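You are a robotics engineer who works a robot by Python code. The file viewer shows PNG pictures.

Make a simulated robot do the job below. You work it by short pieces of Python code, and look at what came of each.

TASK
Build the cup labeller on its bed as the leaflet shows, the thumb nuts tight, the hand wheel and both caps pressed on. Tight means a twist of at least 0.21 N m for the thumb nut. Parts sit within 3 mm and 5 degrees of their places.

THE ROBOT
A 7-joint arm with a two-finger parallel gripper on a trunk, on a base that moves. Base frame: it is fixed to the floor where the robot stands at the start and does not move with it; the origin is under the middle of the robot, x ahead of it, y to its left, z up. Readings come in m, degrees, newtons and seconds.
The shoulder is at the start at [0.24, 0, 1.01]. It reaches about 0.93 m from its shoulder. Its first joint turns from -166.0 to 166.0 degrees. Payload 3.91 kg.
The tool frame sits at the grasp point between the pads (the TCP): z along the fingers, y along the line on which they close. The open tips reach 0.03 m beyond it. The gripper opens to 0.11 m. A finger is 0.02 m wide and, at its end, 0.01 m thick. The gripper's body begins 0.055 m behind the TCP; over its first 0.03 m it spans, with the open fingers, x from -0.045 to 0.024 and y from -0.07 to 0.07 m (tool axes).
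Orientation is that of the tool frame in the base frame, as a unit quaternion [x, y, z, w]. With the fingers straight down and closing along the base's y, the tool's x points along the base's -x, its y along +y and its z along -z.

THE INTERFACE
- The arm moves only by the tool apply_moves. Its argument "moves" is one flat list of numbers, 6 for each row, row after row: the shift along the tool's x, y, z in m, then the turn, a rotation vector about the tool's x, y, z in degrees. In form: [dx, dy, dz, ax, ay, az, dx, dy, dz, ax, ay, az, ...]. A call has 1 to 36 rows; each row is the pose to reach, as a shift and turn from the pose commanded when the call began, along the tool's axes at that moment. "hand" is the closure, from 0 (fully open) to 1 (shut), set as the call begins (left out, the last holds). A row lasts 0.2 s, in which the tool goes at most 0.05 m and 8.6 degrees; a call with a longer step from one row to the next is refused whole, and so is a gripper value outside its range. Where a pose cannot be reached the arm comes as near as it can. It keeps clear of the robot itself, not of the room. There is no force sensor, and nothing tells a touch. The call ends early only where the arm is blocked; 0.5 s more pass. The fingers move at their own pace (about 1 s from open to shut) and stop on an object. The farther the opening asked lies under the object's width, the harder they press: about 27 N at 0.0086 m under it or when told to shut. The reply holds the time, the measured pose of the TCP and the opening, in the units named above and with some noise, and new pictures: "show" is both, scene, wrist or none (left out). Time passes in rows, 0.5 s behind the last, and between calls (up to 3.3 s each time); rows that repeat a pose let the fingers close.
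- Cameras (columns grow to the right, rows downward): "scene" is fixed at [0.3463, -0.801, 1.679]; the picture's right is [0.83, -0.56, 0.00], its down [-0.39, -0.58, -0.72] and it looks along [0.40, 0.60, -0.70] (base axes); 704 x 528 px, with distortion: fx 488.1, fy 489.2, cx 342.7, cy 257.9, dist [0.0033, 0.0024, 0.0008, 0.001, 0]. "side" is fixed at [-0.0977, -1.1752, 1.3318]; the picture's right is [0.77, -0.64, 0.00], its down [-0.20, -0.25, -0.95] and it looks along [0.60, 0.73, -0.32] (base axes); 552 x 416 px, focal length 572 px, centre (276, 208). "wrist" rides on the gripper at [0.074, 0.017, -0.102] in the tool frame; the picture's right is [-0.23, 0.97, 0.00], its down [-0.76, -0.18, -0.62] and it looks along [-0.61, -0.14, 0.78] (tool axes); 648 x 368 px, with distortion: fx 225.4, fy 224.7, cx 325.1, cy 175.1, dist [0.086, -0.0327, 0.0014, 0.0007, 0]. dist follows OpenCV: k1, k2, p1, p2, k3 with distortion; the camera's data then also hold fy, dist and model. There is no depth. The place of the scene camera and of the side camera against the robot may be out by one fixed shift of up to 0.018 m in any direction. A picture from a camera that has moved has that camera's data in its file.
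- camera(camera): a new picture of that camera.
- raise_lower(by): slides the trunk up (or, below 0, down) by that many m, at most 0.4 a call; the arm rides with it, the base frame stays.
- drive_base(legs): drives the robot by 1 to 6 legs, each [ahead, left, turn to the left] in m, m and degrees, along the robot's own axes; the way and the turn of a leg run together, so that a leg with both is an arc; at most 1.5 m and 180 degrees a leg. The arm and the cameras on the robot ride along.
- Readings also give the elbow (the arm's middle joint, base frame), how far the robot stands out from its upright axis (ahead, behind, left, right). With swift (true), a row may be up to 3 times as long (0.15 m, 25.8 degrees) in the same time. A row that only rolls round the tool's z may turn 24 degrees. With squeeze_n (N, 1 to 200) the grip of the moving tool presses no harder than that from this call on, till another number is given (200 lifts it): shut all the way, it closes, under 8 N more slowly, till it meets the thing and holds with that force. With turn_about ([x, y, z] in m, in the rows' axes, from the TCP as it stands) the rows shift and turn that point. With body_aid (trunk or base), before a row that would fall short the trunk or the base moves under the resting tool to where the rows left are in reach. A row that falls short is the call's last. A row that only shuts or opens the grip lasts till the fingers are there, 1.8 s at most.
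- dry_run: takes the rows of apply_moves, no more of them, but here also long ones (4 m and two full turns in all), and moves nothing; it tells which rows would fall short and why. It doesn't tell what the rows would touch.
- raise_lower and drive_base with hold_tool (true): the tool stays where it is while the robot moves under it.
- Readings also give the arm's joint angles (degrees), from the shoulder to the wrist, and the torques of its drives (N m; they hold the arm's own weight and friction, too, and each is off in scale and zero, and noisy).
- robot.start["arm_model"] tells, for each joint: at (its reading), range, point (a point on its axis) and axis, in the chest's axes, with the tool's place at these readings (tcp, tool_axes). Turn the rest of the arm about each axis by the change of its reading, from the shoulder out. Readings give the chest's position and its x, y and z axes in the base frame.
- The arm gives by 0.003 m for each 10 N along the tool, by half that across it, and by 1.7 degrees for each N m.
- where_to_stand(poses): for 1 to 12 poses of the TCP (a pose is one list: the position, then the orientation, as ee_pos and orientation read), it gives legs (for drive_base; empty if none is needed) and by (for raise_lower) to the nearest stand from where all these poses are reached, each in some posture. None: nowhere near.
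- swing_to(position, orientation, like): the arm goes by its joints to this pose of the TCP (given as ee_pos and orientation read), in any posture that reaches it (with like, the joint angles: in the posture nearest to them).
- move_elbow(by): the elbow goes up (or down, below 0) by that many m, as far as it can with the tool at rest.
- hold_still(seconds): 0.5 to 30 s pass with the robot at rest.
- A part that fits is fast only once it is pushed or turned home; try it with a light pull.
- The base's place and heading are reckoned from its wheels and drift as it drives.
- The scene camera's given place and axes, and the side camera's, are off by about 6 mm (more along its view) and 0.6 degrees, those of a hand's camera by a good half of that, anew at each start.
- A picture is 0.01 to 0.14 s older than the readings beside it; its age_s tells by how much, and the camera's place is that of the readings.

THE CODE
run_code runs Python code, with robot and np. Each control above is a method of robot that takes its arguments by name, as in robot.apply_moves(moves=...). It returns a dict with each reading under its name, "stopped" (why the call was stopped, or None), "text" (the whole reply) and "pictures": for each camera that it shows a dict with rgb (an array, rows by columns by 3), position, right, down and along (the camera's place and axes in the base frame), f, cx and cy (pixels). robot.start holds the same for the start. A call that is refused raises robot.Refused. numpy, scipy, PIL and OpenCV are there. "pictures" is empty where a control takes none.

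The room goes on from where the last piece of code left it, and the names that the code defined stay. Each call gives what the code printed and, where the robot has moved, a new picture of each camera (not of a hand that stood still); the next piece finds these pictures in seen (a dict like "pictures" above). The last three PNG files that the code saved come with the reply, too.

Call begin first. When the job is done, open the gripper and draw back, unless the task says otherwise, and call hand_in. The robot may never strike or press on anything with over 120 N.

Request:
begin()

```text
The code runs in /workdir/runs/start0.
t: 0.0
ee_pos: [0.5159, 0.0598, 1.1274]
orientation: [0.0, 1.0, -0.001, -0.001]
width: 0.1098
joint angles: [54.4, 110.7, -44.7, 118.7, -46.3, 114.4, -97.0]
joint torques: [0.13, 10.83, 4.47, -4.13, -0.15, -0.05, -0.08]
elbow: [0.4516, -0.2517, 1.1594]
trunk travel left (down, up): [-0.525, 0.157]
robot x, y, heading: [-0.0016, 0.0003, -0.2]
stands out: [0.56, 0.34, 0.34, 0.34]
chest position: [0.1399, -0.0007, 1.0102]
chest axes: [[1.0, 0.0, 0.0], [0.0, 1.0, 0.0], [0.0, 0.0, 1.0]]
at 0 s; pictures: scene, wrist, side
```

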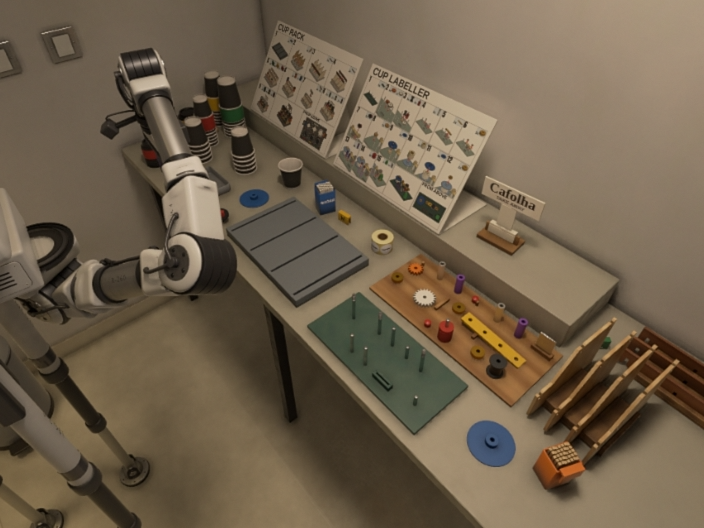

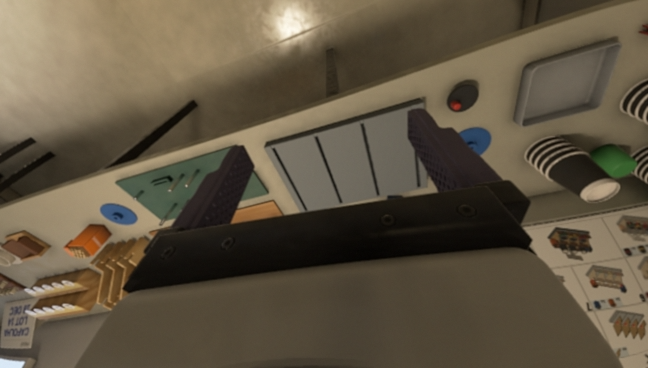

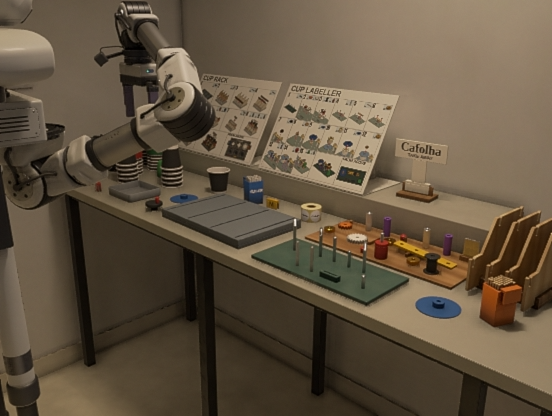

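```python
import cv2, os, time
from PIL import Image
print(os.getcwd())
for k,v in robot.start.items():
    if k!='pictures': print(k, v)
for k,v in robot.start['pictures'].items():
    print(k, {a:(b if a!='rgb' else b.shape) for a,b in v.items()})
def crop(img, x0,y0,x1,y1, s, name):
    im=Image.fromarray(img[y0:y1,x0:x1]).resize((int((x1-x0)*s),int((y1-y0)*s)),Image.LANCZOS); im.save(name)
P=robot.start['pictures']
crop(P['scene']['rgb'],320,50,510,240,5,'a.png')
crop(P['scene']['rgb'],290,220,600,480,4,'b.png')
crop(P['side']['rgb'],230,180,500,340,4,'c.png')
```

```text
/workdir/runs/start0
stopped None
text t: 0.0
ee_pos: [0.5159, 0.0598, 1.1274]
orientation: [0.0, 1.0, -0.001, -0.001]
width: 0.1098
joint angles: [54.4, 110.7, -44.7, 118.7, -46.3, 114.4, -97.0]
joint torques: [0.13, 10.83, 4.47, -4.13, -0.15, -0.05, -0.08]
elbow: [0.4516, -0.2517, 1.1594]
trunk travel left (down, up): [-0.525, 0.157]
robot x, y, heading: [-0.0016, 0.0003, -0.2]
stands out: [0.56, 0.34, 0.34, 0.34]
chest position: [0.1399, -0.0007, 1.0102]
chest axes: [[1.0, 0.0, 0.0], [0.0, 1.0, 0.0], [0.0, 0.0, 1.0]]
t 0.0
ee_pos [0.5159, 0.0598, 1.1274]
orientation [0.0, 1.0, -0.001, -0.001]
width 0.1098
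joint angles [54.4, 110.7, -44.7, 118.7, -46.3, 114.4, -97.0]
joint torques [0.13, 10.83, 4.47, -4.13, -0.15, -0.05, -0.08]
elbow [0.4516, -0.2517, 1.1594]
trunk travel left (down, up) [-0.525, 0.157]
robot x, y, heading [-0.0016, 0.0003, -0.2]
stands out [0.56, 0.34, 0.34, 0.34]
chest position [0.1399, -0.0007, 1.0102]
chest axes [[1.0, 0.0, 0.0], [0.0, 1.0, 0.0], [0.0, 0.0, 1.0]]
arm_model {'at': [54.42, 110.69, -44.66, 118.74, -46.25, 114.42, -97.01], 'range': [[-164.0, 164.0], [-66.0, 124.0], [-147.0, 147.0], [2.0, 147.0], [-164.0, 164.0], [-115.0, 115.0], [-172.0, 172.0]], 'point': [[0.1, 0.0, 0.1], [0.1, 0.0, 0.0], [0.1588, -0.0822, 0.0382], [0.311, -0.2523, 0.1507], [0.3478, -0.1613, 0.2205], [0.3751, 0.0599, 0.3218], [0.3751, 0.0599, 0.2518]], 'axis': [[0.0, 0.0, -1.0], [-0.8133, -0.5818, 0.0], [0.5443, -0.7609, 0.3533], [-0.723, -0.2119, 0.6575], [0.1113, 0.9037, 0.4136], [-0.9925, 0.1224, -0.0002], [0.0003, 0.0001, -1.0]], 'slides': [False, False, False, False, False, False, False], 'tcp': [0.3751, 0.0599, 0.1168], 'tool_axes': [[-1.0, 0.0004, -0.0003], [0.0004, 1.0, 0.0001], [0.0003, 0.0001, -1.0]]}
scene {'position': array([ 0.3463, -0.801 ,  1.679 ]), 'right': array([ 0.8291, -0.5591,  0.    ]), 'down': array([-0.3888, -0.5765, -0.7186]), 'along': array([ 0.4018,  0.5958, -0.6954]), 'f': 488.1, 'cx': 342.7, 'cy': 257.9, 'fy': 489.2, 'dist': array([0.0033, 0.0024, 0.0008, 0.001 , 0.    ]), 'model': 'radial', 'age_s': 0.104, 'rgb': (528, 704, 3)}
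wrist {'position': array([0.4416, 0.0772, 1.2292]), 'right': array([ 0.2276,  0.9738, -0.0012]), 'down': array([ 0.7614, -0.1772,  0.6236]), 'along': array([ 0.607 , -0.1429, -0.7817]), 'f': 225.4, 'cx': 325.1, 'cy': 175.1, 'fy': 224.7, 'dist': array([ 0.086 , -0.0327,  0.0014,  0.0007,  0.    ]), 'model': 'radial', 'age_s': 0.072, 'rgb': (368, 648, 3)}
side {'position': array([-0.0977, -1.1752,  1.3318]), 'right': array([ 0.7702, -0.6378,  0.    ]), 'down': array([-0.2043, -0.2467, -0.9473]), 'along': array([ 0.6042,  0.7296, -0.3204]), 'f': 571.5, 'cx': 276.0, 'cy': 208.0, 'age_s': 0.073, 'rgb': (416, 552, 3)}
at 0 s; pictures: a.png, b.png, c.png
```

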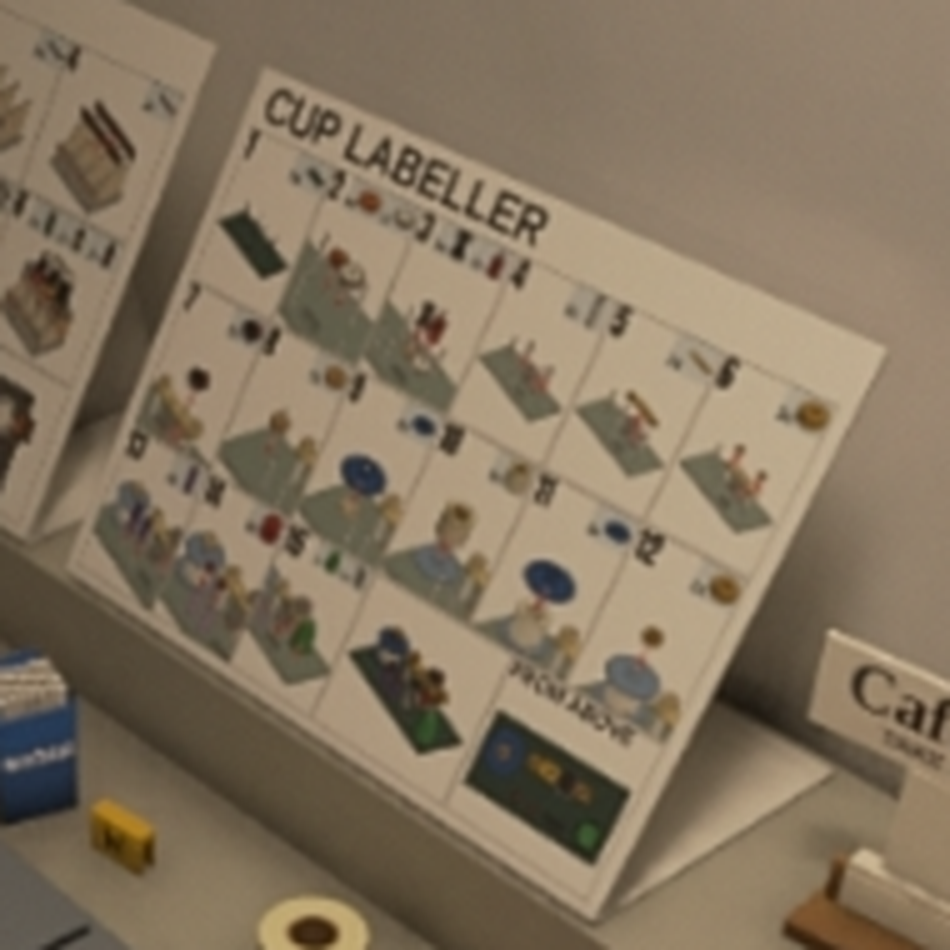

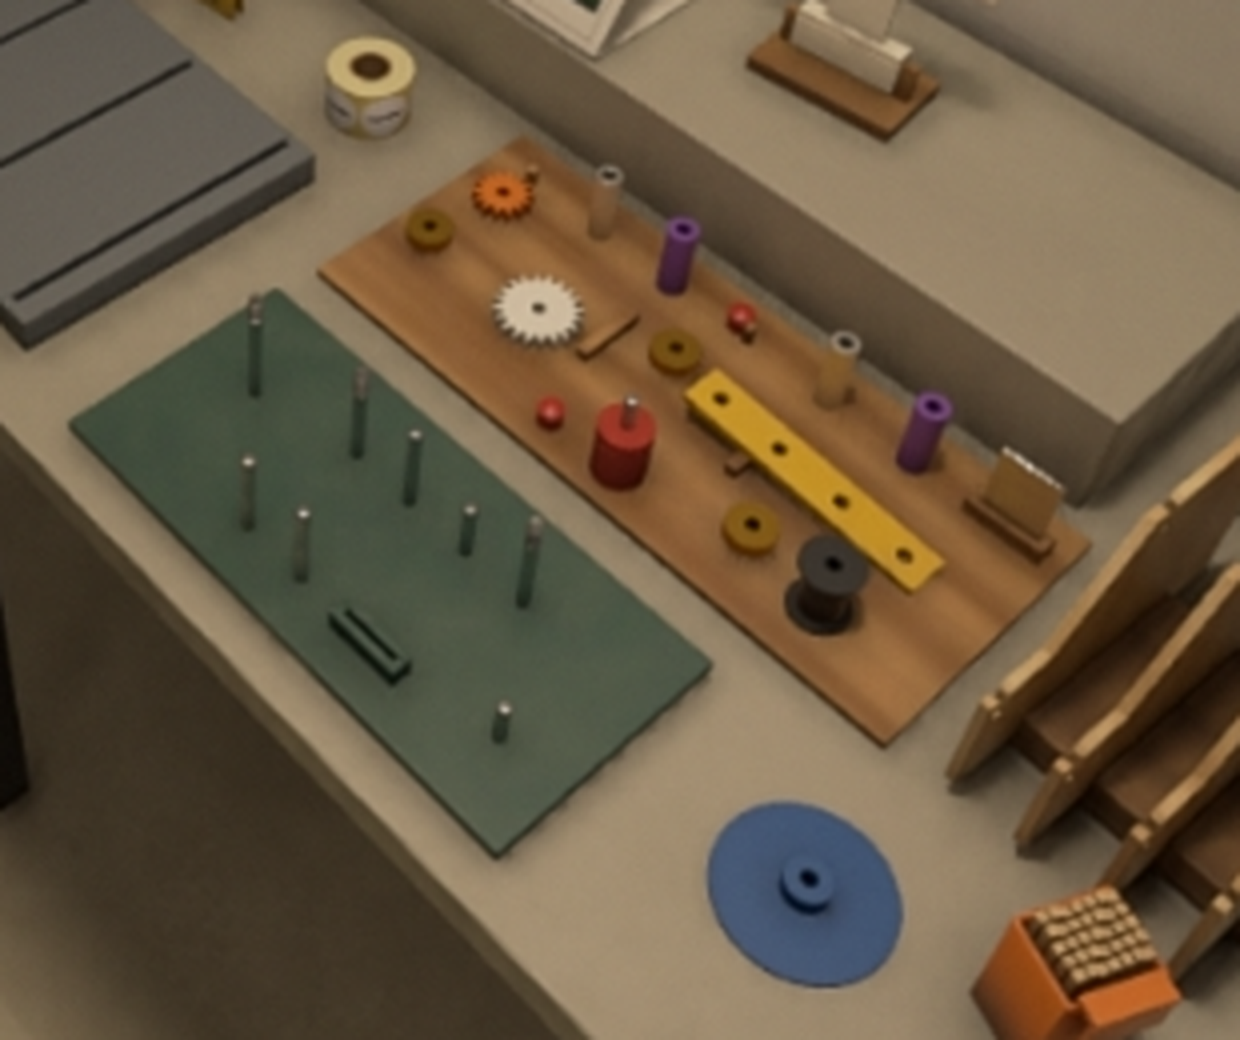

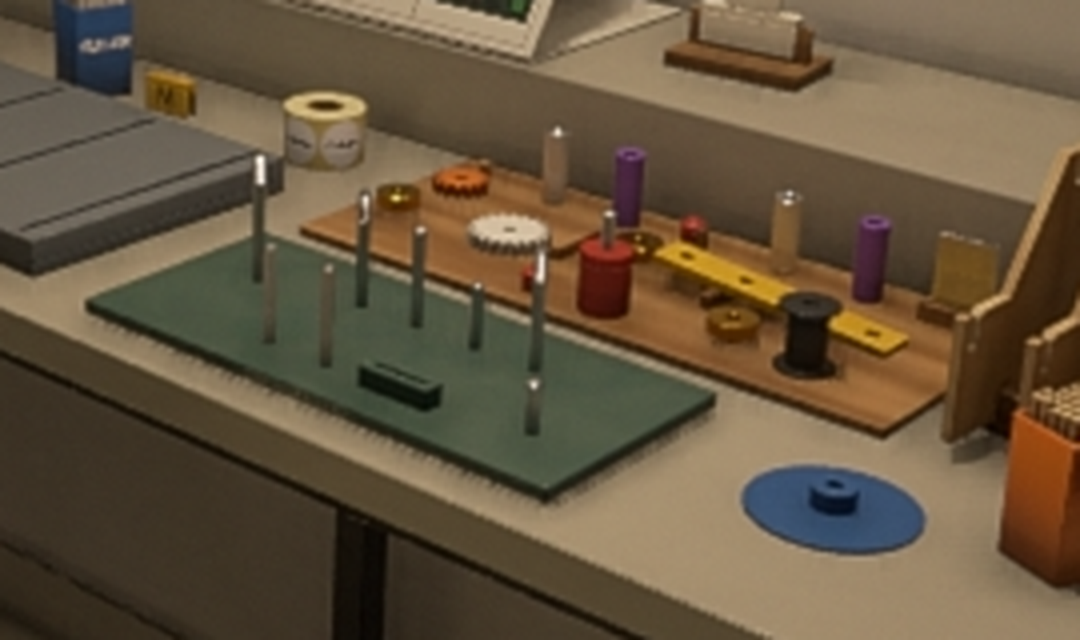

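```python
from scipy.spatial.transform import Rotation as Rot
def camK(c):
    return np.array([[c['f'],0,c['cx']],[0,c.get('fy',c['f']),c['cy']],[0,0,1.]]), np.array(c.get('dist',[0,0,0,0,0]),float)
def camR(c):
    R=np.array([c['right'],c['down'],c['along']]).T
    U,S,Vt=np.linalg.svd(R); return U@Vt
def ray(c,uv):
    K,d=camK(c)
    p=cv2.undistortPointsIter(np.array(uv,float).reshape(-1,1,2),K,d,None,None,(cv2.TERM_CRITERIA_COUNT|cv2.TERM_CRITERIA_EPS,50,1e-9)).reshape(-1,2)
    v=np.c_[p,np.ones(len(p))]@camR(c).T
    v/=np.linalg.norm(v,axis=1)[:,None]
    return v[0] if np.ndim(uv)==1 else v
def proj(c,X):
    K,d=camK(c); X=np.array(X,float)
    Y=(X.reshape(-1,3)-c['position'])@camR(c)
    p,_=cv2.projectPoints(Y.reshape(-1,1,3),np.zeros(3),np.zeros(3),K,d)
    p=p.reshape(-1,2)
    return p[0] if X.ndim==1 else p
def onz(c,uv,z):
    v=ray(c,uv); o=np.array(c['position'])
    if v.ndim==1: return o+v*(z-o[2])/v[2]
    return o+v*((z-o[2])/v[:,2])[:,None]
def tri(obs):
    A=np.zeros((3,3));b=np.zeros(3)
    for c,uv in obs:
        v=ray(c,uv);M=np.eye(3)-np.outer(v,v);A+=M;b+=M@c['position']
    X=np.linalg.solve(A,b)
    return X,[np.round(proj(c,X)-np.array(uv),1) for c,uv in obs]
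np.set_printoptions(precision=4,suppress=True,linewidth=160)
S0=P['scene'];D0=P['side']
def sb(u,v): return (290+(u+.5)/4-.5,220+(v+.5)/4-.5)
def sc(u,v): return (230+(u+.5)/4-.5,180+(v+.5)/4-.5)
for n,a,b in [('bed c1',(70,425),(86,303)),('bed c2',(497,853),(545,492)),('bed c3',(711,663),(716,397)),('bed c4',(277,288),(265,236)),
  ('pin tall',(256,298),(260,157)),('pin short',(504,708),(534,381)),('disc',(808,878),(835,484)),('board c',(884,742),(882,432)),('board c1',(318,272),(302,230)),('roll',(370,66),(325,105))]:
    print(n,*tri([(S0,sb(*a)),(D0,sc(*b))]))
for n,a,b in [('TL',(372.5,63.5),(290,83)),('TR',(497,120),(398,94)),('BR',(439,233),(364,194)),('BL',(333.5,164),(261,172))]:
    print(n,*tri([(S0,a),(D0,b)]))
```

```text
bed c1 [ 0.6655 -0.1698  0.7841] [array([-2.7, -0.6]), array([2.6, 0.5])]
bed c2 [ 0.7019 -0.5049  0.7836] [array([-4., -1.]), array([3.9, 0.2])]
bed c3 [ 0.8626 -0.4863  0.7803] [array([-3.8, -0.8]), array([3.6, 0. ])]
bed c4 [ 0.8286 -0.147   0.7792] [array([-2.4, -0.5]), array([2.3, 0.3])]
pin tall [ 0.7687 -0.2083  0.8645] [array([-2.5, -0.6]), array([2.3, 0.4])]
pin short [ 0.7395 -0.4608  0.8175] [array([-3.7, -0.8]), array([3.6, 0.2])]
disc [ 0.8137 -0.598   0.789 ] [array([-4.4, -1.1]), array([ 4.1, -0.1])]
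board c [ 0.9045 -0.5658  0.7767] [array([-4.5, -1. ]), array([ 4.2, -0.2])]
board c1 [ 0.8595 -0.1484  0.7761] [array([-2.2, -0.5]), array([2.1, 0.3])]
roll [ 0.9794 -0.0412  0.8098] [array([-2.2, -0.5]), array([2. , 0.3])]
TL [1.1804 0.2905 1.115 ] [array([-0.9, -0.2]), array([0.8, 0.2])]
TR [ 1.2208 -0.1357  1.1187] [array([-2.6, -0.2]), array([ 2.1, -0.1])]
BR [ 1.0765 -0.1525  0.8535] [array([-1.7, -0.3]), array([1.6, 0.1])]
BL [1.0474 0.2882 0.8316] [array([0.3, 0.1]), array([-0.3, -0.1])]
at 0 s; pictures: none, as the robot has not moved
```

```python
import pickle
class ST: pass
st=ST(); st.r=robot.start
st.p=np.array(robot.start['ee_pos']); st.R=Rot.from_quat(robot.start['orientation']).as_matrix()
st.log=[]
RD=np.diag([-1.,1,-1])
def Rz(a): return Rot.from_euler('z',a,degrees=True).as_matrix()
def Ry(a): return Rot.from_euler('y',a,degrees=True).as_matrix()
def Rx(a): return Rot.from_euler('x',a,degrees=True).as_matrix()
def mp(r=None):
    r=r or st.r
    return np.array(r['ee_pos']), Rot.from_quat(r['orientation']).as_matrix()
def resync():
    st.p,st.R=mp()
def rows_for(path,step=0.035,astep=7.5,roll=20):
    rows=[];p0,R0=st.p,st.R;poses=[]
    for p1,R1 in path:
        p1=np.array(p1,float)
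        rv=Rot.from_matrix(R0.T@R1).as_rotvec()
        an=np.degrees(np.linalg.norm(rv))
        pure=np.linalg.norm(p1-p0)<1e-6 and np.linalg.norm(rv[:2])<1e-6
        n=max(1,int(np.ceil(max(np.linalg.norm(p1-p0)/step,an/(roll if pure else astep))-1e-9)))
        for i in range(1,n+1):
            poses.append((p0+(p1-p0)*i/n,R0@Rot.from_rotvec(rv*i/n).as_matrix()))
        p0,R0=p1,R1
    return poses
def flat(poses):
    out=[]
    for p,R in poses:
        out+=list(st.R.T@(p-st.p))+list(np.degrees(Rot.from_matrix(st.R.T@R).as_rotvec()))
    return [float(x) for x in out]
def brief(r=None):
    r=r or st.r
    p,R=mp(r)
    print('t %.1f'%r['t'],'p',p,'err mm',np.round((p-st.p)*1e3,1),'deg',np.round(np.degrees(Rot.from_matrix(R@st.R.T).as_rotvec()),1),'w',r['width'],'q',r['joint angles'],('STOP '+str(r['stopped'])) if r['stopped'] else '')
def go(path,hand=None,step=0.035,astep=7.5,roll=20,hold=0,show=None,quiet=False,**kw):
    if isinstance(path,tuple): path=[path]
    poses=rows_for(path,step,astep,roll); poses+= [poses[-1]]*hold
    while poses:
        ch,poses=poses[:36],poses[36:]
        a=dict(moves=flat(ch),**kw)
        if hand is not None: a['hand']=float(hand)
        if show and not poses: a['show']=show
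        r=robot.apply_moves(**a); st.r=r; st.p,st.R=ch[-1]; st.log.append((st.p.copy(),st.R.copy(),{k:v for k,v in r.items() if k!='pictures'}))
        if r['stopped']:
            brief(); print(r['text']); resync(); raise RuntimeError('stopped')
    if not quiet: brief()
    return r
def dry(path):
    if isinstance(path,tuple): path=[path]
    r=robot.dry_run(moves=flat([(np.array(p,float),R) for p,R in path])); print(r['text']); return r
CAMP=np.array([0.074,0.017,-0.102])
Rleaf=Rz(5)@Ry(-45)@RD
print(Rleaf)
LTL,LTR,LBR,LBL=map(np.array,([1.1804,0.2905,1.115],[1.2208,-0.1357,1.1187],[1.0765,-0.1525,0.8535],[1.04,0.28,0.85]))
Ln=np.cross(LTL-LBL,LBR-LBL);Ln/=np.linalg.norm(Ln);Ln*=-np.sign(Ln[0]);print(Ln)
Lc=(LTL+LTR+LBR+LBL)/4
p1=Lc+0.30*Ln-Rleaf@CAMP; print(p1)
dry((p1,Rleaf))
```

```text
[[-0.7044 -0.0872  0.7044]
 [-0.0616  0.9962  0.0616]
 [-0.7071  0.     -0.7071]]
[-0.8803 -0.0705  0.4692]
[0.9908 0.0433 1.1053]
every row is in reach
at 0 s; pictures: scene, wrist, side
```

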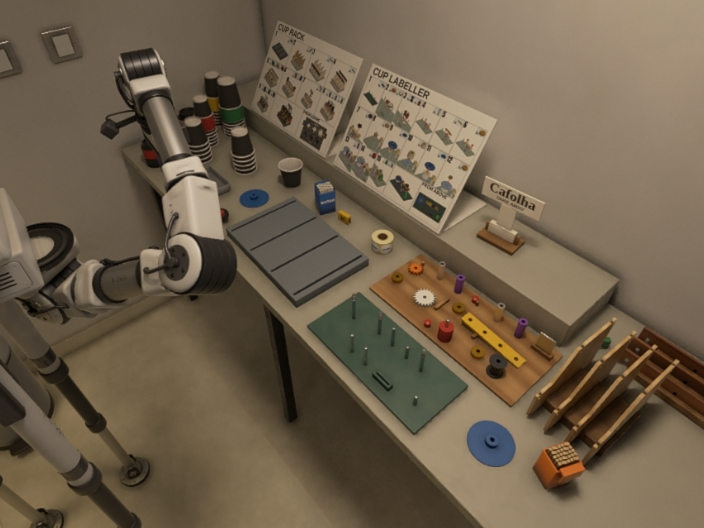

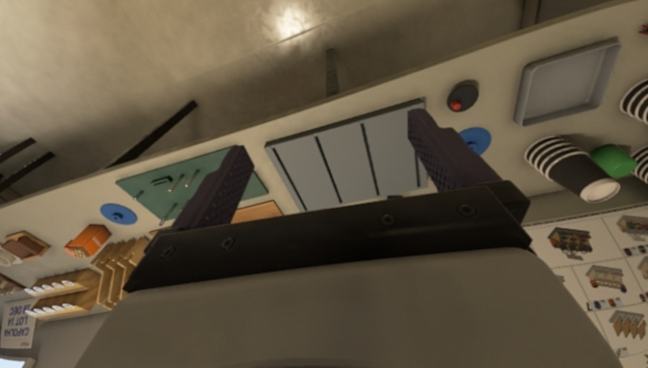

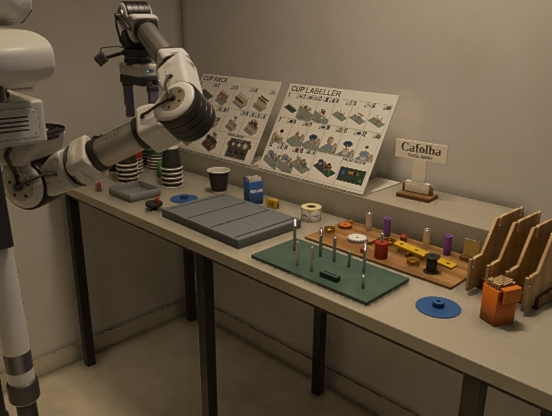

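```python
def snap(cam='wrist',n=1):
    cs=[robot.camera(camera=cam)['pictures'][cam] for i in range(n)]
    c=dict(cs[0])
    if n>1:
        c['rgb']=np.mean([x['rgb'].astype(float) for x in cs],0).round().astype(np.uint8)
        for k in ('position','right','down','along'): c[k]=np.mean([x[k] for x in cs],0)
    return c
def save(img,name,s=1,rot=False):
    im=Image.fromarray(np.ascontiguousarray(img[::-1,::-1] if rot else img))
    if s!=1: im=im.resize((int(im.width*s),int(im.height*s)),Image.LANCZOS)
    im.save(name)
go([(np.array([0.7,0.05,1.13]),Rz(2)@Ry(-15)@RD),(p1,Rleaf)],hold=1)
c=snap(); L0=c
save(c['rgb'],'a.png',2.5,True)
```

```text
t 3.6 p [0.9898 0.0418 1.1084] err mm [-1.  -1.5  3.1] deg [ 0.1 -0.1 -0.1] w 0.1098 q [29.1, 104.1, -71.2, 62.4, -108.4, 73.8, -149.7]
at 4 s; pictures: scene, wrist, side, a.png
```

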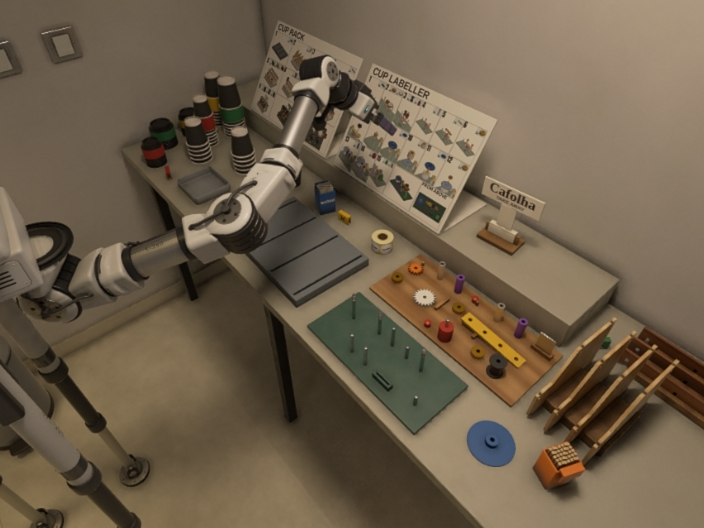

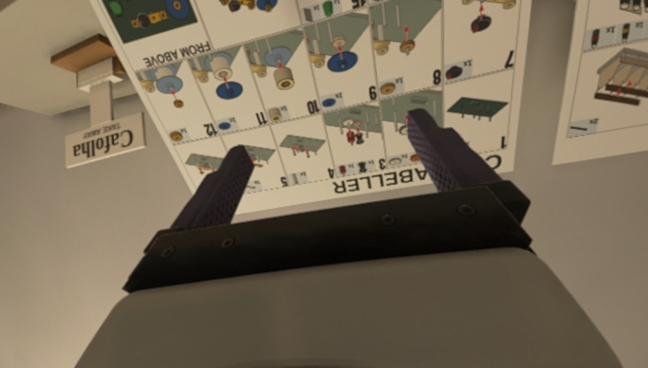

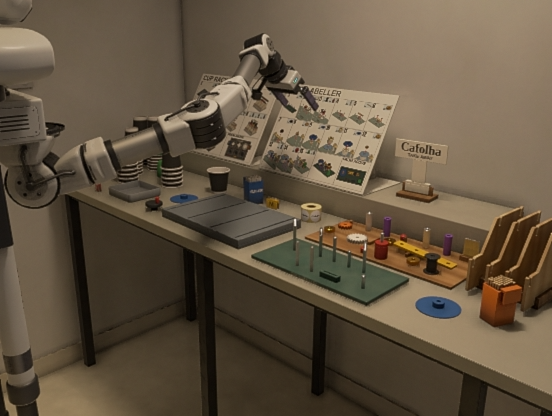

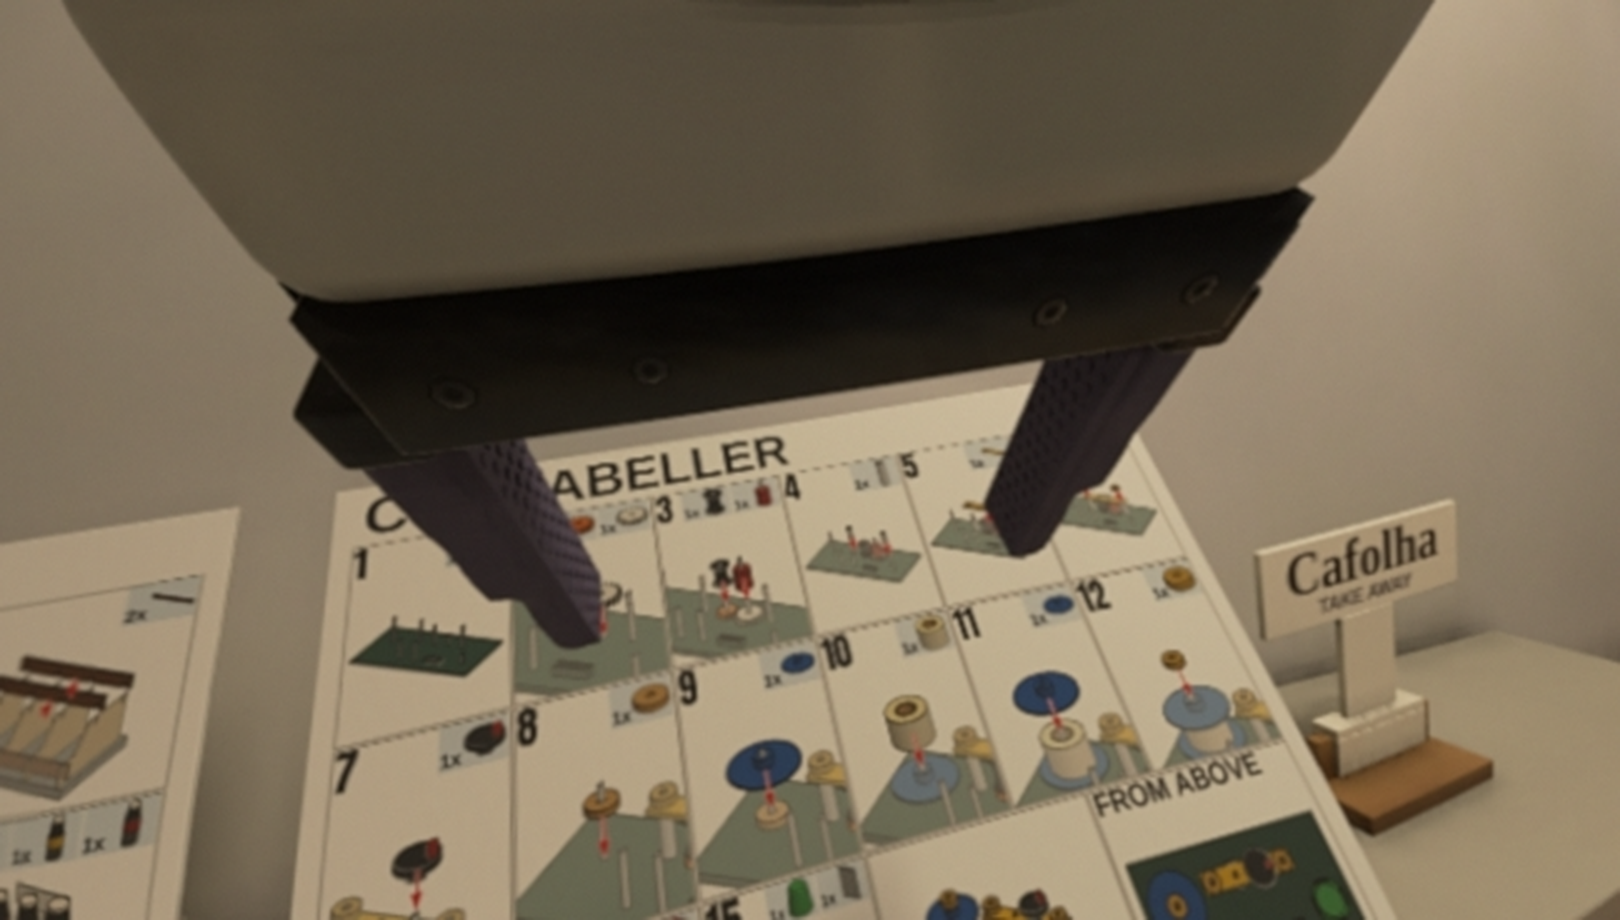

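```python
Lu=(LBR-LBL+LTR-LTL);Lu/=np.linalg.norm(Lu);Lv=np.cross(Lu,Ln);Lv*=-np.sign(Lv[2]);print(Lu,Lv)  # right, down
go((p1+0.07*Lv+0.05*Lu,Rleaf),hold=2); L1=snap(n=2)
go((p1+0.07*Lv-0.06*Lu,Rleaf),hold=2); L2=snap(n=2)
def match(c1,c2,s=3):
    sift=cv2.SIFT_create(contrastThreshold=0.02)
    out=[]
    for c in (c1,c2):
        g=cv2.resize(cv2.cvtColor(c['rgb'],cv2.COLOR_RGB2GRAY),None,fx=s,fy=s,interpolation=cv2.INTER_CUBIC)
        out.append(sift.detectAndCompute(g,None))
    ms=cv2.BFMatcher().knnMatch(out[0][1],out[1][1],k=2)
    a=np.array([out[0][0][m.queryIdx].pt for m,n in ms if m.distance<0.7*n.distance]);b=np.array([out[1][0][m.trainIdx].pt for m,n in ms if m.distance<0.7*n.distance])
    a=(a+.5)/s-.5;b=(b+.5)/s-.5
    k=np.linalg.norm(a-b,axis=1)>4
    return a[k],b[k]
pts=[]
for c1,c2 in [(L0,L1),(L0,L2),(L1,L2)]:
    a,b=match(c1,c2)
    for u,v in zip(a,b):
        X,e=tri([(c1,u),(c2,v)])
        if np.abs(e).max()<2 and abs((X-Lc)@Ln)<0.04 and abs((X-Lc)@Lu)<0.22: pts.append(X)
pts=np.array(pts);print(len(pts))
k=np.ones(len(pts),bool)
for it in range(5):
    m=pts[k].mean(0);n=np.linalg.svd(pts[k]-m)[2][2];d=(pts-m)@n;k=np.abs(d)<max(2*d[k].std(),0.002)
n*=-np.sign(n[0]);print(m,n,d[k].std(),(m-Lc)@Ln)
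Lm,Ln=m,n
save(L1['rgb'],'a.png',2,True);save(L2['rgb'],'b.png',2,True)
```

```text
[ 0.0892 -0.996   0.0084] [-0.4667 -0.0492 -0.883 ]
t 5.0 p [ 0.9603 -0.0086  1.0447] err mm [-2.3  1.3  0.8] deg [ 0.2 -0.1 -0.2] w 0.1098 q [41.2, 98.1, -72.6, 78.3, -110.3, 70.6, -145.4] 
t 6.3 p [0.9513 0.1007 1.0442] err mm [-1.5  1.   1.3] deg [ 0.2 -0.1 -0.3] w 0.1098 q [31.3, 100.5, -75.4, 79.0, -113.8, 73.5, -134.5] 
807
[1.0936 0.0304 0.968 ] [-0.8556 -0.1117  0.5054] 0.002084273176695376 0.02674685441515447
at 6 s; pictures: scene, wrist, side, a.png, b.png
```

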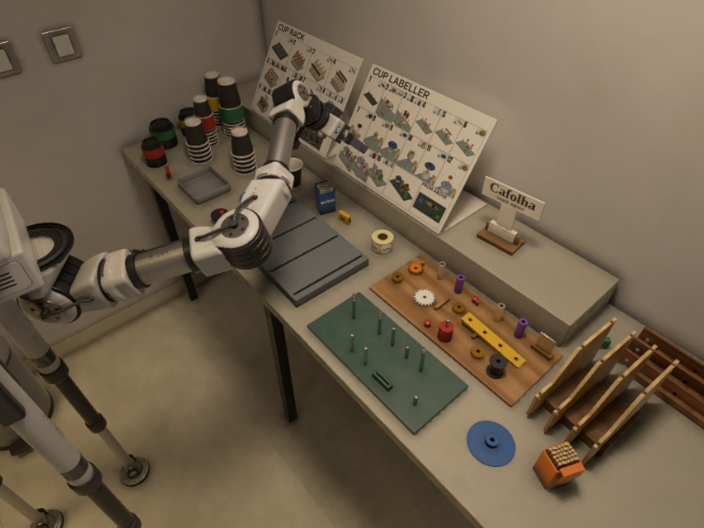

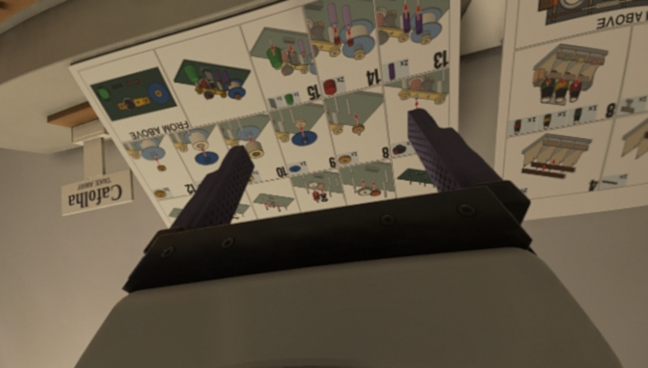

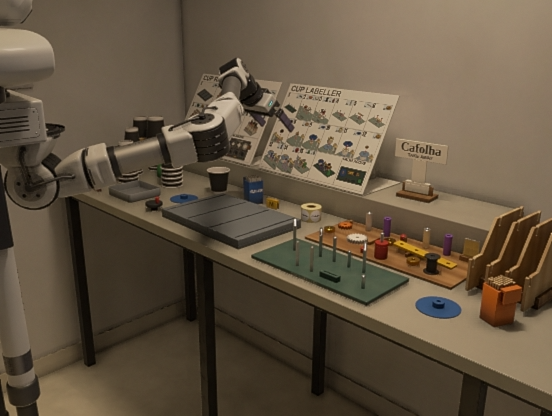

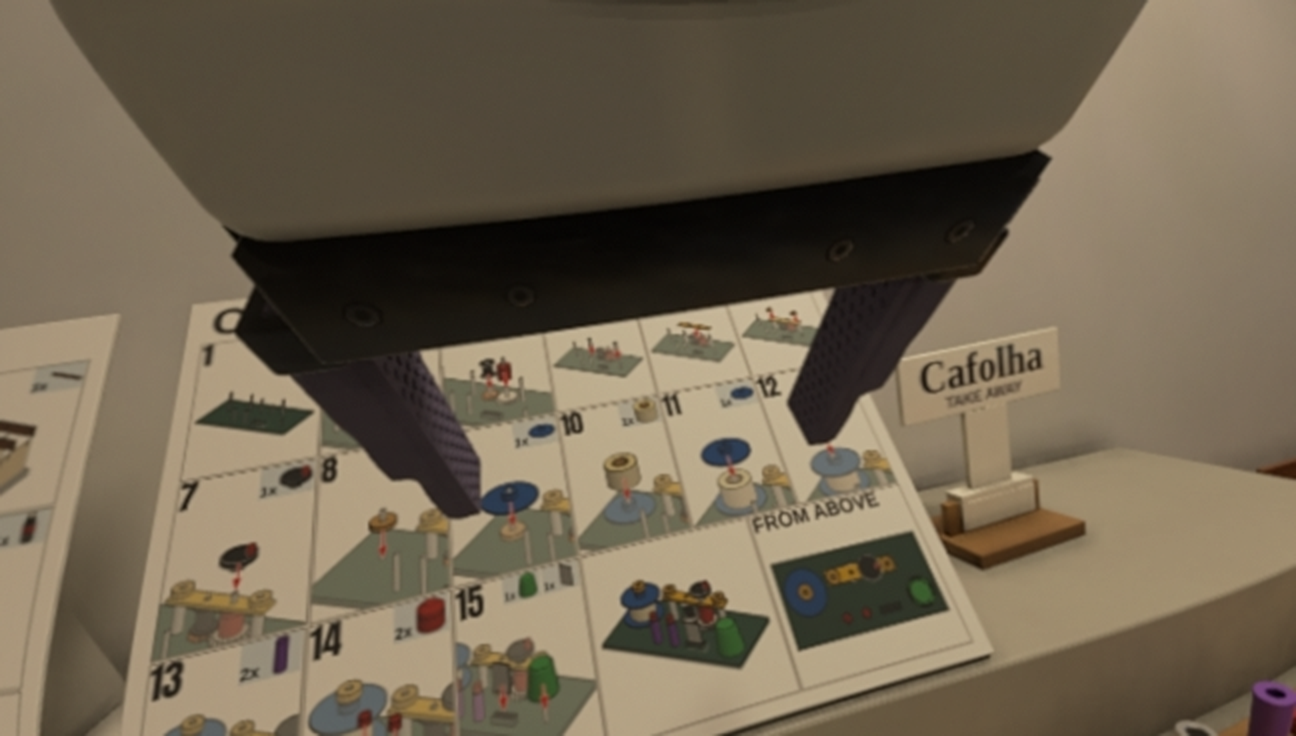

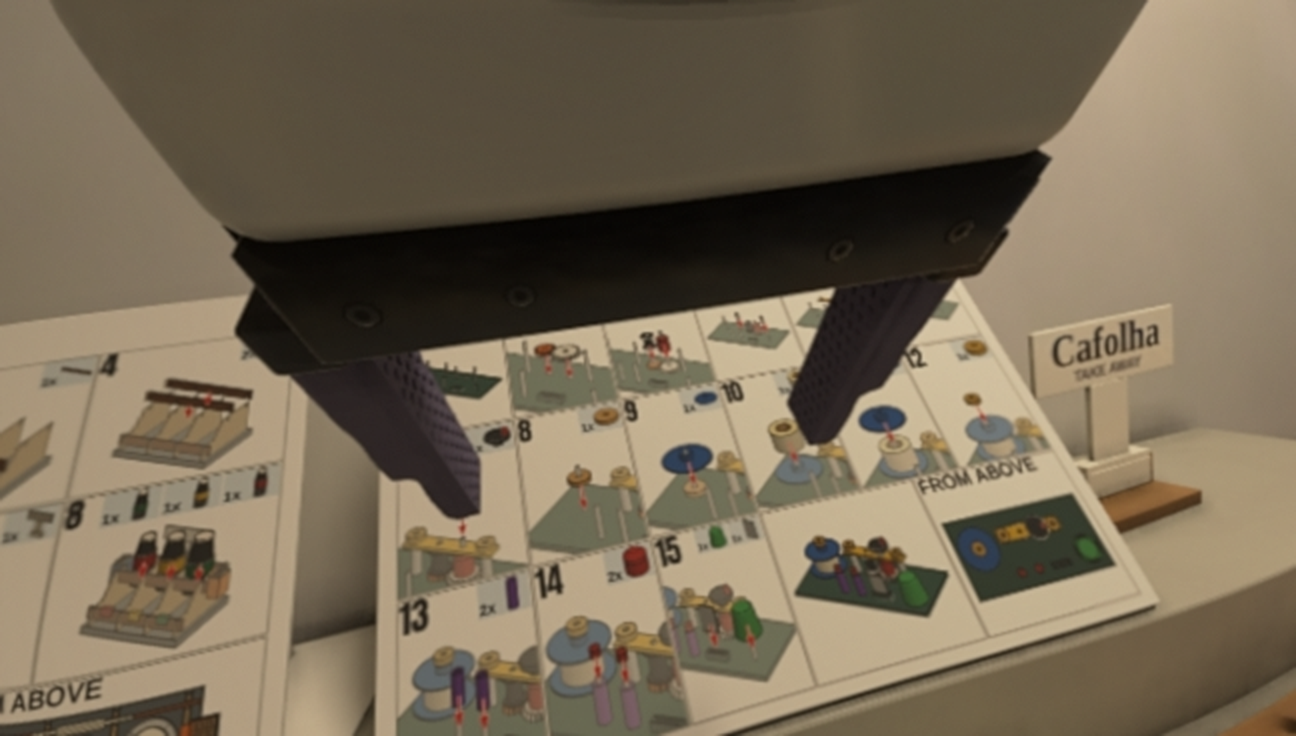

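```python
Lu=np.cross([0,0,1.],Ln);Lu/=np.linalg.norm(Lu);Lv=np.cross(Lu,Ln);Lv*=-np.sign(Lv[2]);print(Lu,Lv)
def onplane(c,uv,m,n):
    v=ray(c,uv);o=np.array(c['position']);return o+v*((m-o)@n)/(v@n)
for c,uv in [(L0,(513,171)),(L2,(69.5,65)),(L2,(167,228))]:
    X=onplane(c,uv,Lm,Ln);print(X,(X-Lm)@Lu,(X-Lm)@Lv)
def warp(c,o,eu,ev,u0,u1,v0,v1,res,interp=cv2.INTER_CUBIC):
    us=np.arange(u0,u1,res);vs=np.arange(v0,v1,res)
    U,V=np.meshgrid(us,vs)
    X=o+U[...,None]*eu+V[...,None]*ev
    Y=(X-c['position'])@camR(c)
    K,d=camK(c)
    x=Y[...,0]/Y[...,2];y=Y[...,1]/Y[...,2];r2=x*x+y*y
    f=1+d[0]*r2+d[1]*r2*r2
    xd=x*f+2*d[2]*x*y+d[3]*(r2+2*x*x);yd=y*f+d[2]*(r2+2*y*y)+2*d[3]*x*y
    mx=(K[0,0]*xd+K[0,2]).astype(np.float32);my=(K[1,1]*yd+K[1,2]).astype(np.float32)
    bad=(Y[...,2]<=0)|(r2>3.2);mx[bad]=-10;my[bad]=-10
    return cv2.remap(c['rgb'],mx,my,interp)
save(warp(L2,Lm,Lu,Lv,-0.28,0.24,-0.2,0.18,0.0004),'a.png')
```

```text
[ 0.1295 -0.9916  0.    ] [-0.5011 -0.0654 -0.8629]
[1.1579 0.2525 1.126 ] -0.21193145017108617 -0.18313268535860097
[ 1.0566 -0.173   0.8604] 0.19686973190685422 0.12470868386072922
[ 1.1739 -0.1697  1.0598] 0.20876122800195795 -0.10642273151652004
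at 6 s; pictures: a.png
```

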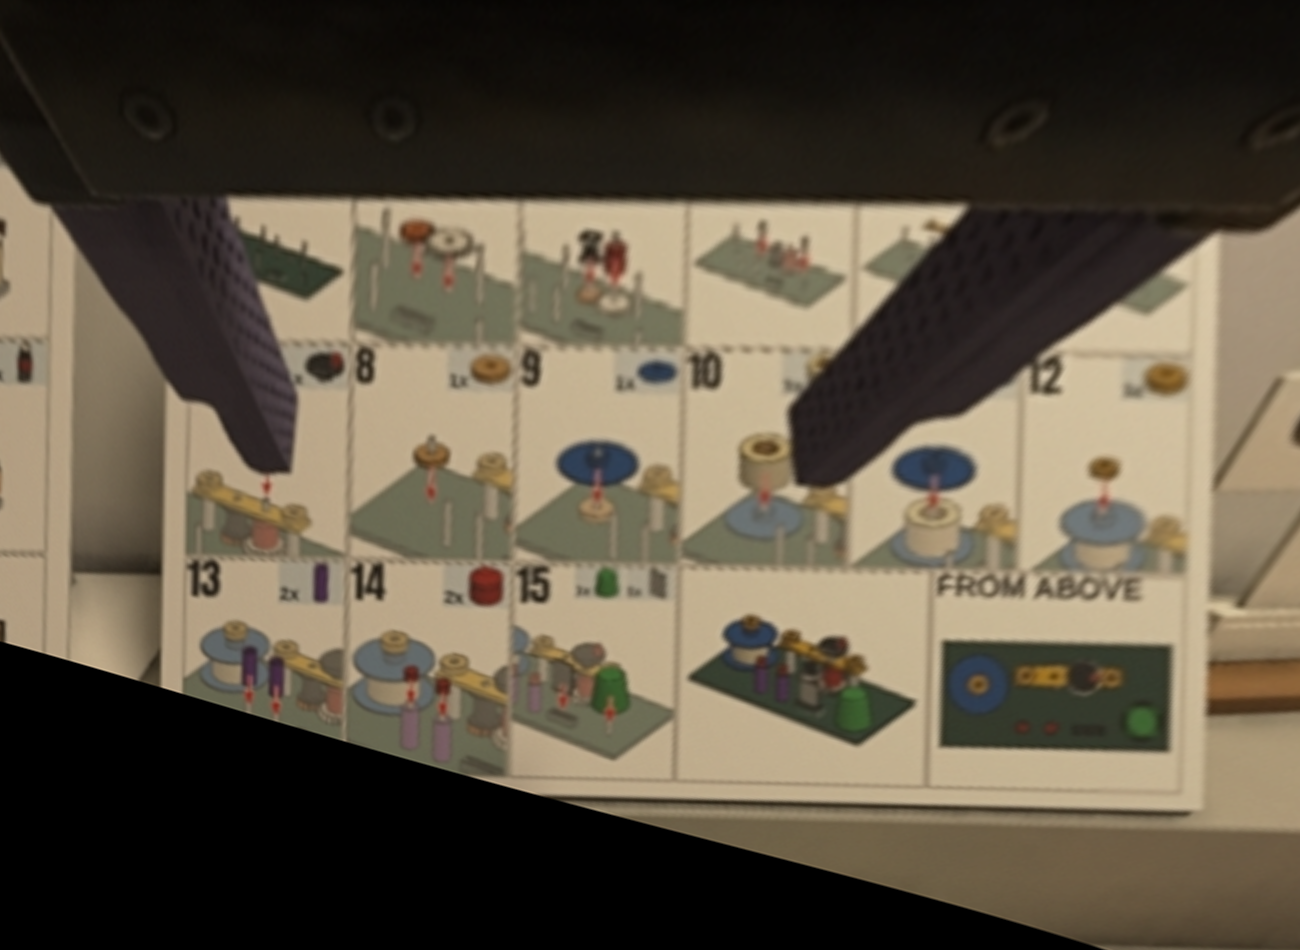

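```python
c=L2; p_,R_=mp()
Rct=R_.T@camR(c); pct=R_.T@(c['position']-p_); print(Rct,pct)
zt=-Ln*np.cos(np.radians(14))+Lv*np.sin(np.radians(14)); yt=-Lu; xt=np.cross(yt,zt); Rl=np.c_[xt,yt,zt]
def leafpose(u,v,gap=0.032,px=(325,72)):
    T=Lm+u*Lu+v*Lv
    d=Rl@Rct@np.array([(px[0]-325.1)/225.4,(px[1]-175.1)/224.7,1]);d/=np.linalg.norm(d)
    tip=Rl@(np.array([0,0,0.03])-pct)
    s=(gap-tip@Ln)/(-d@Ln)
    return T-s*d-Rl@pct,s
LV={}
for v,us in [(-0.105,(-0.138,-0.005,0.128)),(-0.018,(0.128,-0.005,-0.138)),(0.068,(-0.138,-0.02,0.05,0.14))]:
    for u in us:
        p,s=leafpose(u,v)
        go((p,Rl),hold=2,quiet=True); LV[(u,v)]=snap(n=4); print(u,v,round(s,3),end=' ');brief()
def lw(k,hw=0.072,hv=0.05,res=0.00014): return warp(LV[k],Lm,Lu,Lv,k[0]-hw,k[0]+hw,k[1]-hv,k[1]+hv,res,cv2.INTER_LANCZOS4)
ks=list(LV)
for k,n in zip(ks[:3],'abc'): save(lw(k),n+'.png')
go((p+0.1*Ln,Rl))
```

```text
[[-0.2261 -0.7611 -0.608 ]
 [ 0.9741 -0.1773 -0.1403]
 [-0.001  -0.624   0.7815]] [ 0.0737  0.0161 -0.1014]
-0.138 -0.105 0.178 t 7.9 p [1.0558 0.1443 1.1062] err mm [-45.2 -19.6 -24.8] deg [ 0.1  0.2 -0.8] w 0.1098 q [-3.3, 107.7, -75.8, 14.5, -108.4, 66.0, -167.8] 
-0.005 -0.105 0.178 t 9.4 p [1.064  0.0355 1.1052] err mm [-54.2   3.4 -25.8] deg [ 0.1  0.3 -0.9] w 0.1098 q [10.1, 108.5, -84.6, 22.2, -93.1, 63.9, -172.9] 
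0.128 -0.105 0.178 t 10.2 p [1.0651 0.0226 1.1041] err mm [-70.3 122.4 -26.9] deg [ 0.2 -0.5 -0.8] w 0.1098 q [13.6, 108.2, -84.2, 26.6, -93.0, 63.0, -171.5] 
0.128 -0.018 0.178 t 11.4 p [1.0208 0.0202 1.0311] err mm [-71.  125.7 -24.8] deg [ 0.2 -0.5 -0.8] w 0.1098 q [31.6, 107.4, -91.0, 61.5, -95.1, 55.5, -150.4] 
-0.005 -0.018 0.178 t 13.0 p [1.0057 0.1525 1.0281] err mm [-68.9 126.1 -27.8] deg [ 0.2 -0.4 -0.8] w 0.1098 q [19.5, 109.5, -94.8, 61.6, -100.1, 58.4, -137.0] 
-0.138 -0.018 0.178 t 14.3 p [0.9932 0.2836 1.0287] err mm [-64.2 125.3 -27.2] deg [ 0.2 -0.4 -0.8] w 0.1098 q [1.8, 109.0, -98.2, 50.0, -102.8, 62.2, -132.0] 
-0.138 0.068 0.178 t 15.4 p [0.9493 0.279  0.9541] err mm [-65.  126.4 -27.6] deg [ 0.2 -0.5 -0.8] w 0.1098 q [10.2, 108.2, -101.9, 71.4, -110.1, 59.6, -114.8] 
-0.02 0.068 0.178 t 16.7 p [0.964  0.1635 0.9553] err mm [-65.6 127.9 -26.4] deg [ 0.2 -0.4 -0.8] w 0.1098 q [24.9, 108.1, -99.0, 78.5, -108.5, 55.2, -121.5] 
0.05 0.068 0.178 t 17.7 p [0.9738 0.0956 0.9554] err mm [-64.8 129.4 -26.3] deg [ 0.3 -0.4 -0.7] w 0.1098 q [32.6, 107.7, -98.0, 80.0, -106.1, 52.0, -127.6] 
0.14 0.068 0.178 t 18.8 p [0.9796 0.0039 0.9554] err mm [-70.7 126.9 -26.3] deg [ 0.3 -0.5 -0.7] w 0.1098 q [41.3, 106.4, -96.5, 79.4, -101.4, 48.5, -138.1] 
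t 19.9 p [ 0.8934 -0.0049  1.0013] err mm [-71.3 129.3 -30.9] deg [ 0.2 -0.6 -0.9] w 0.1098 q [53.9, 110.3, -87.6, 98.1, -102.6, 54.7, -131.0]
at 20 s; pictures: scene, wrist, side, a.png, b.png, c.png
```

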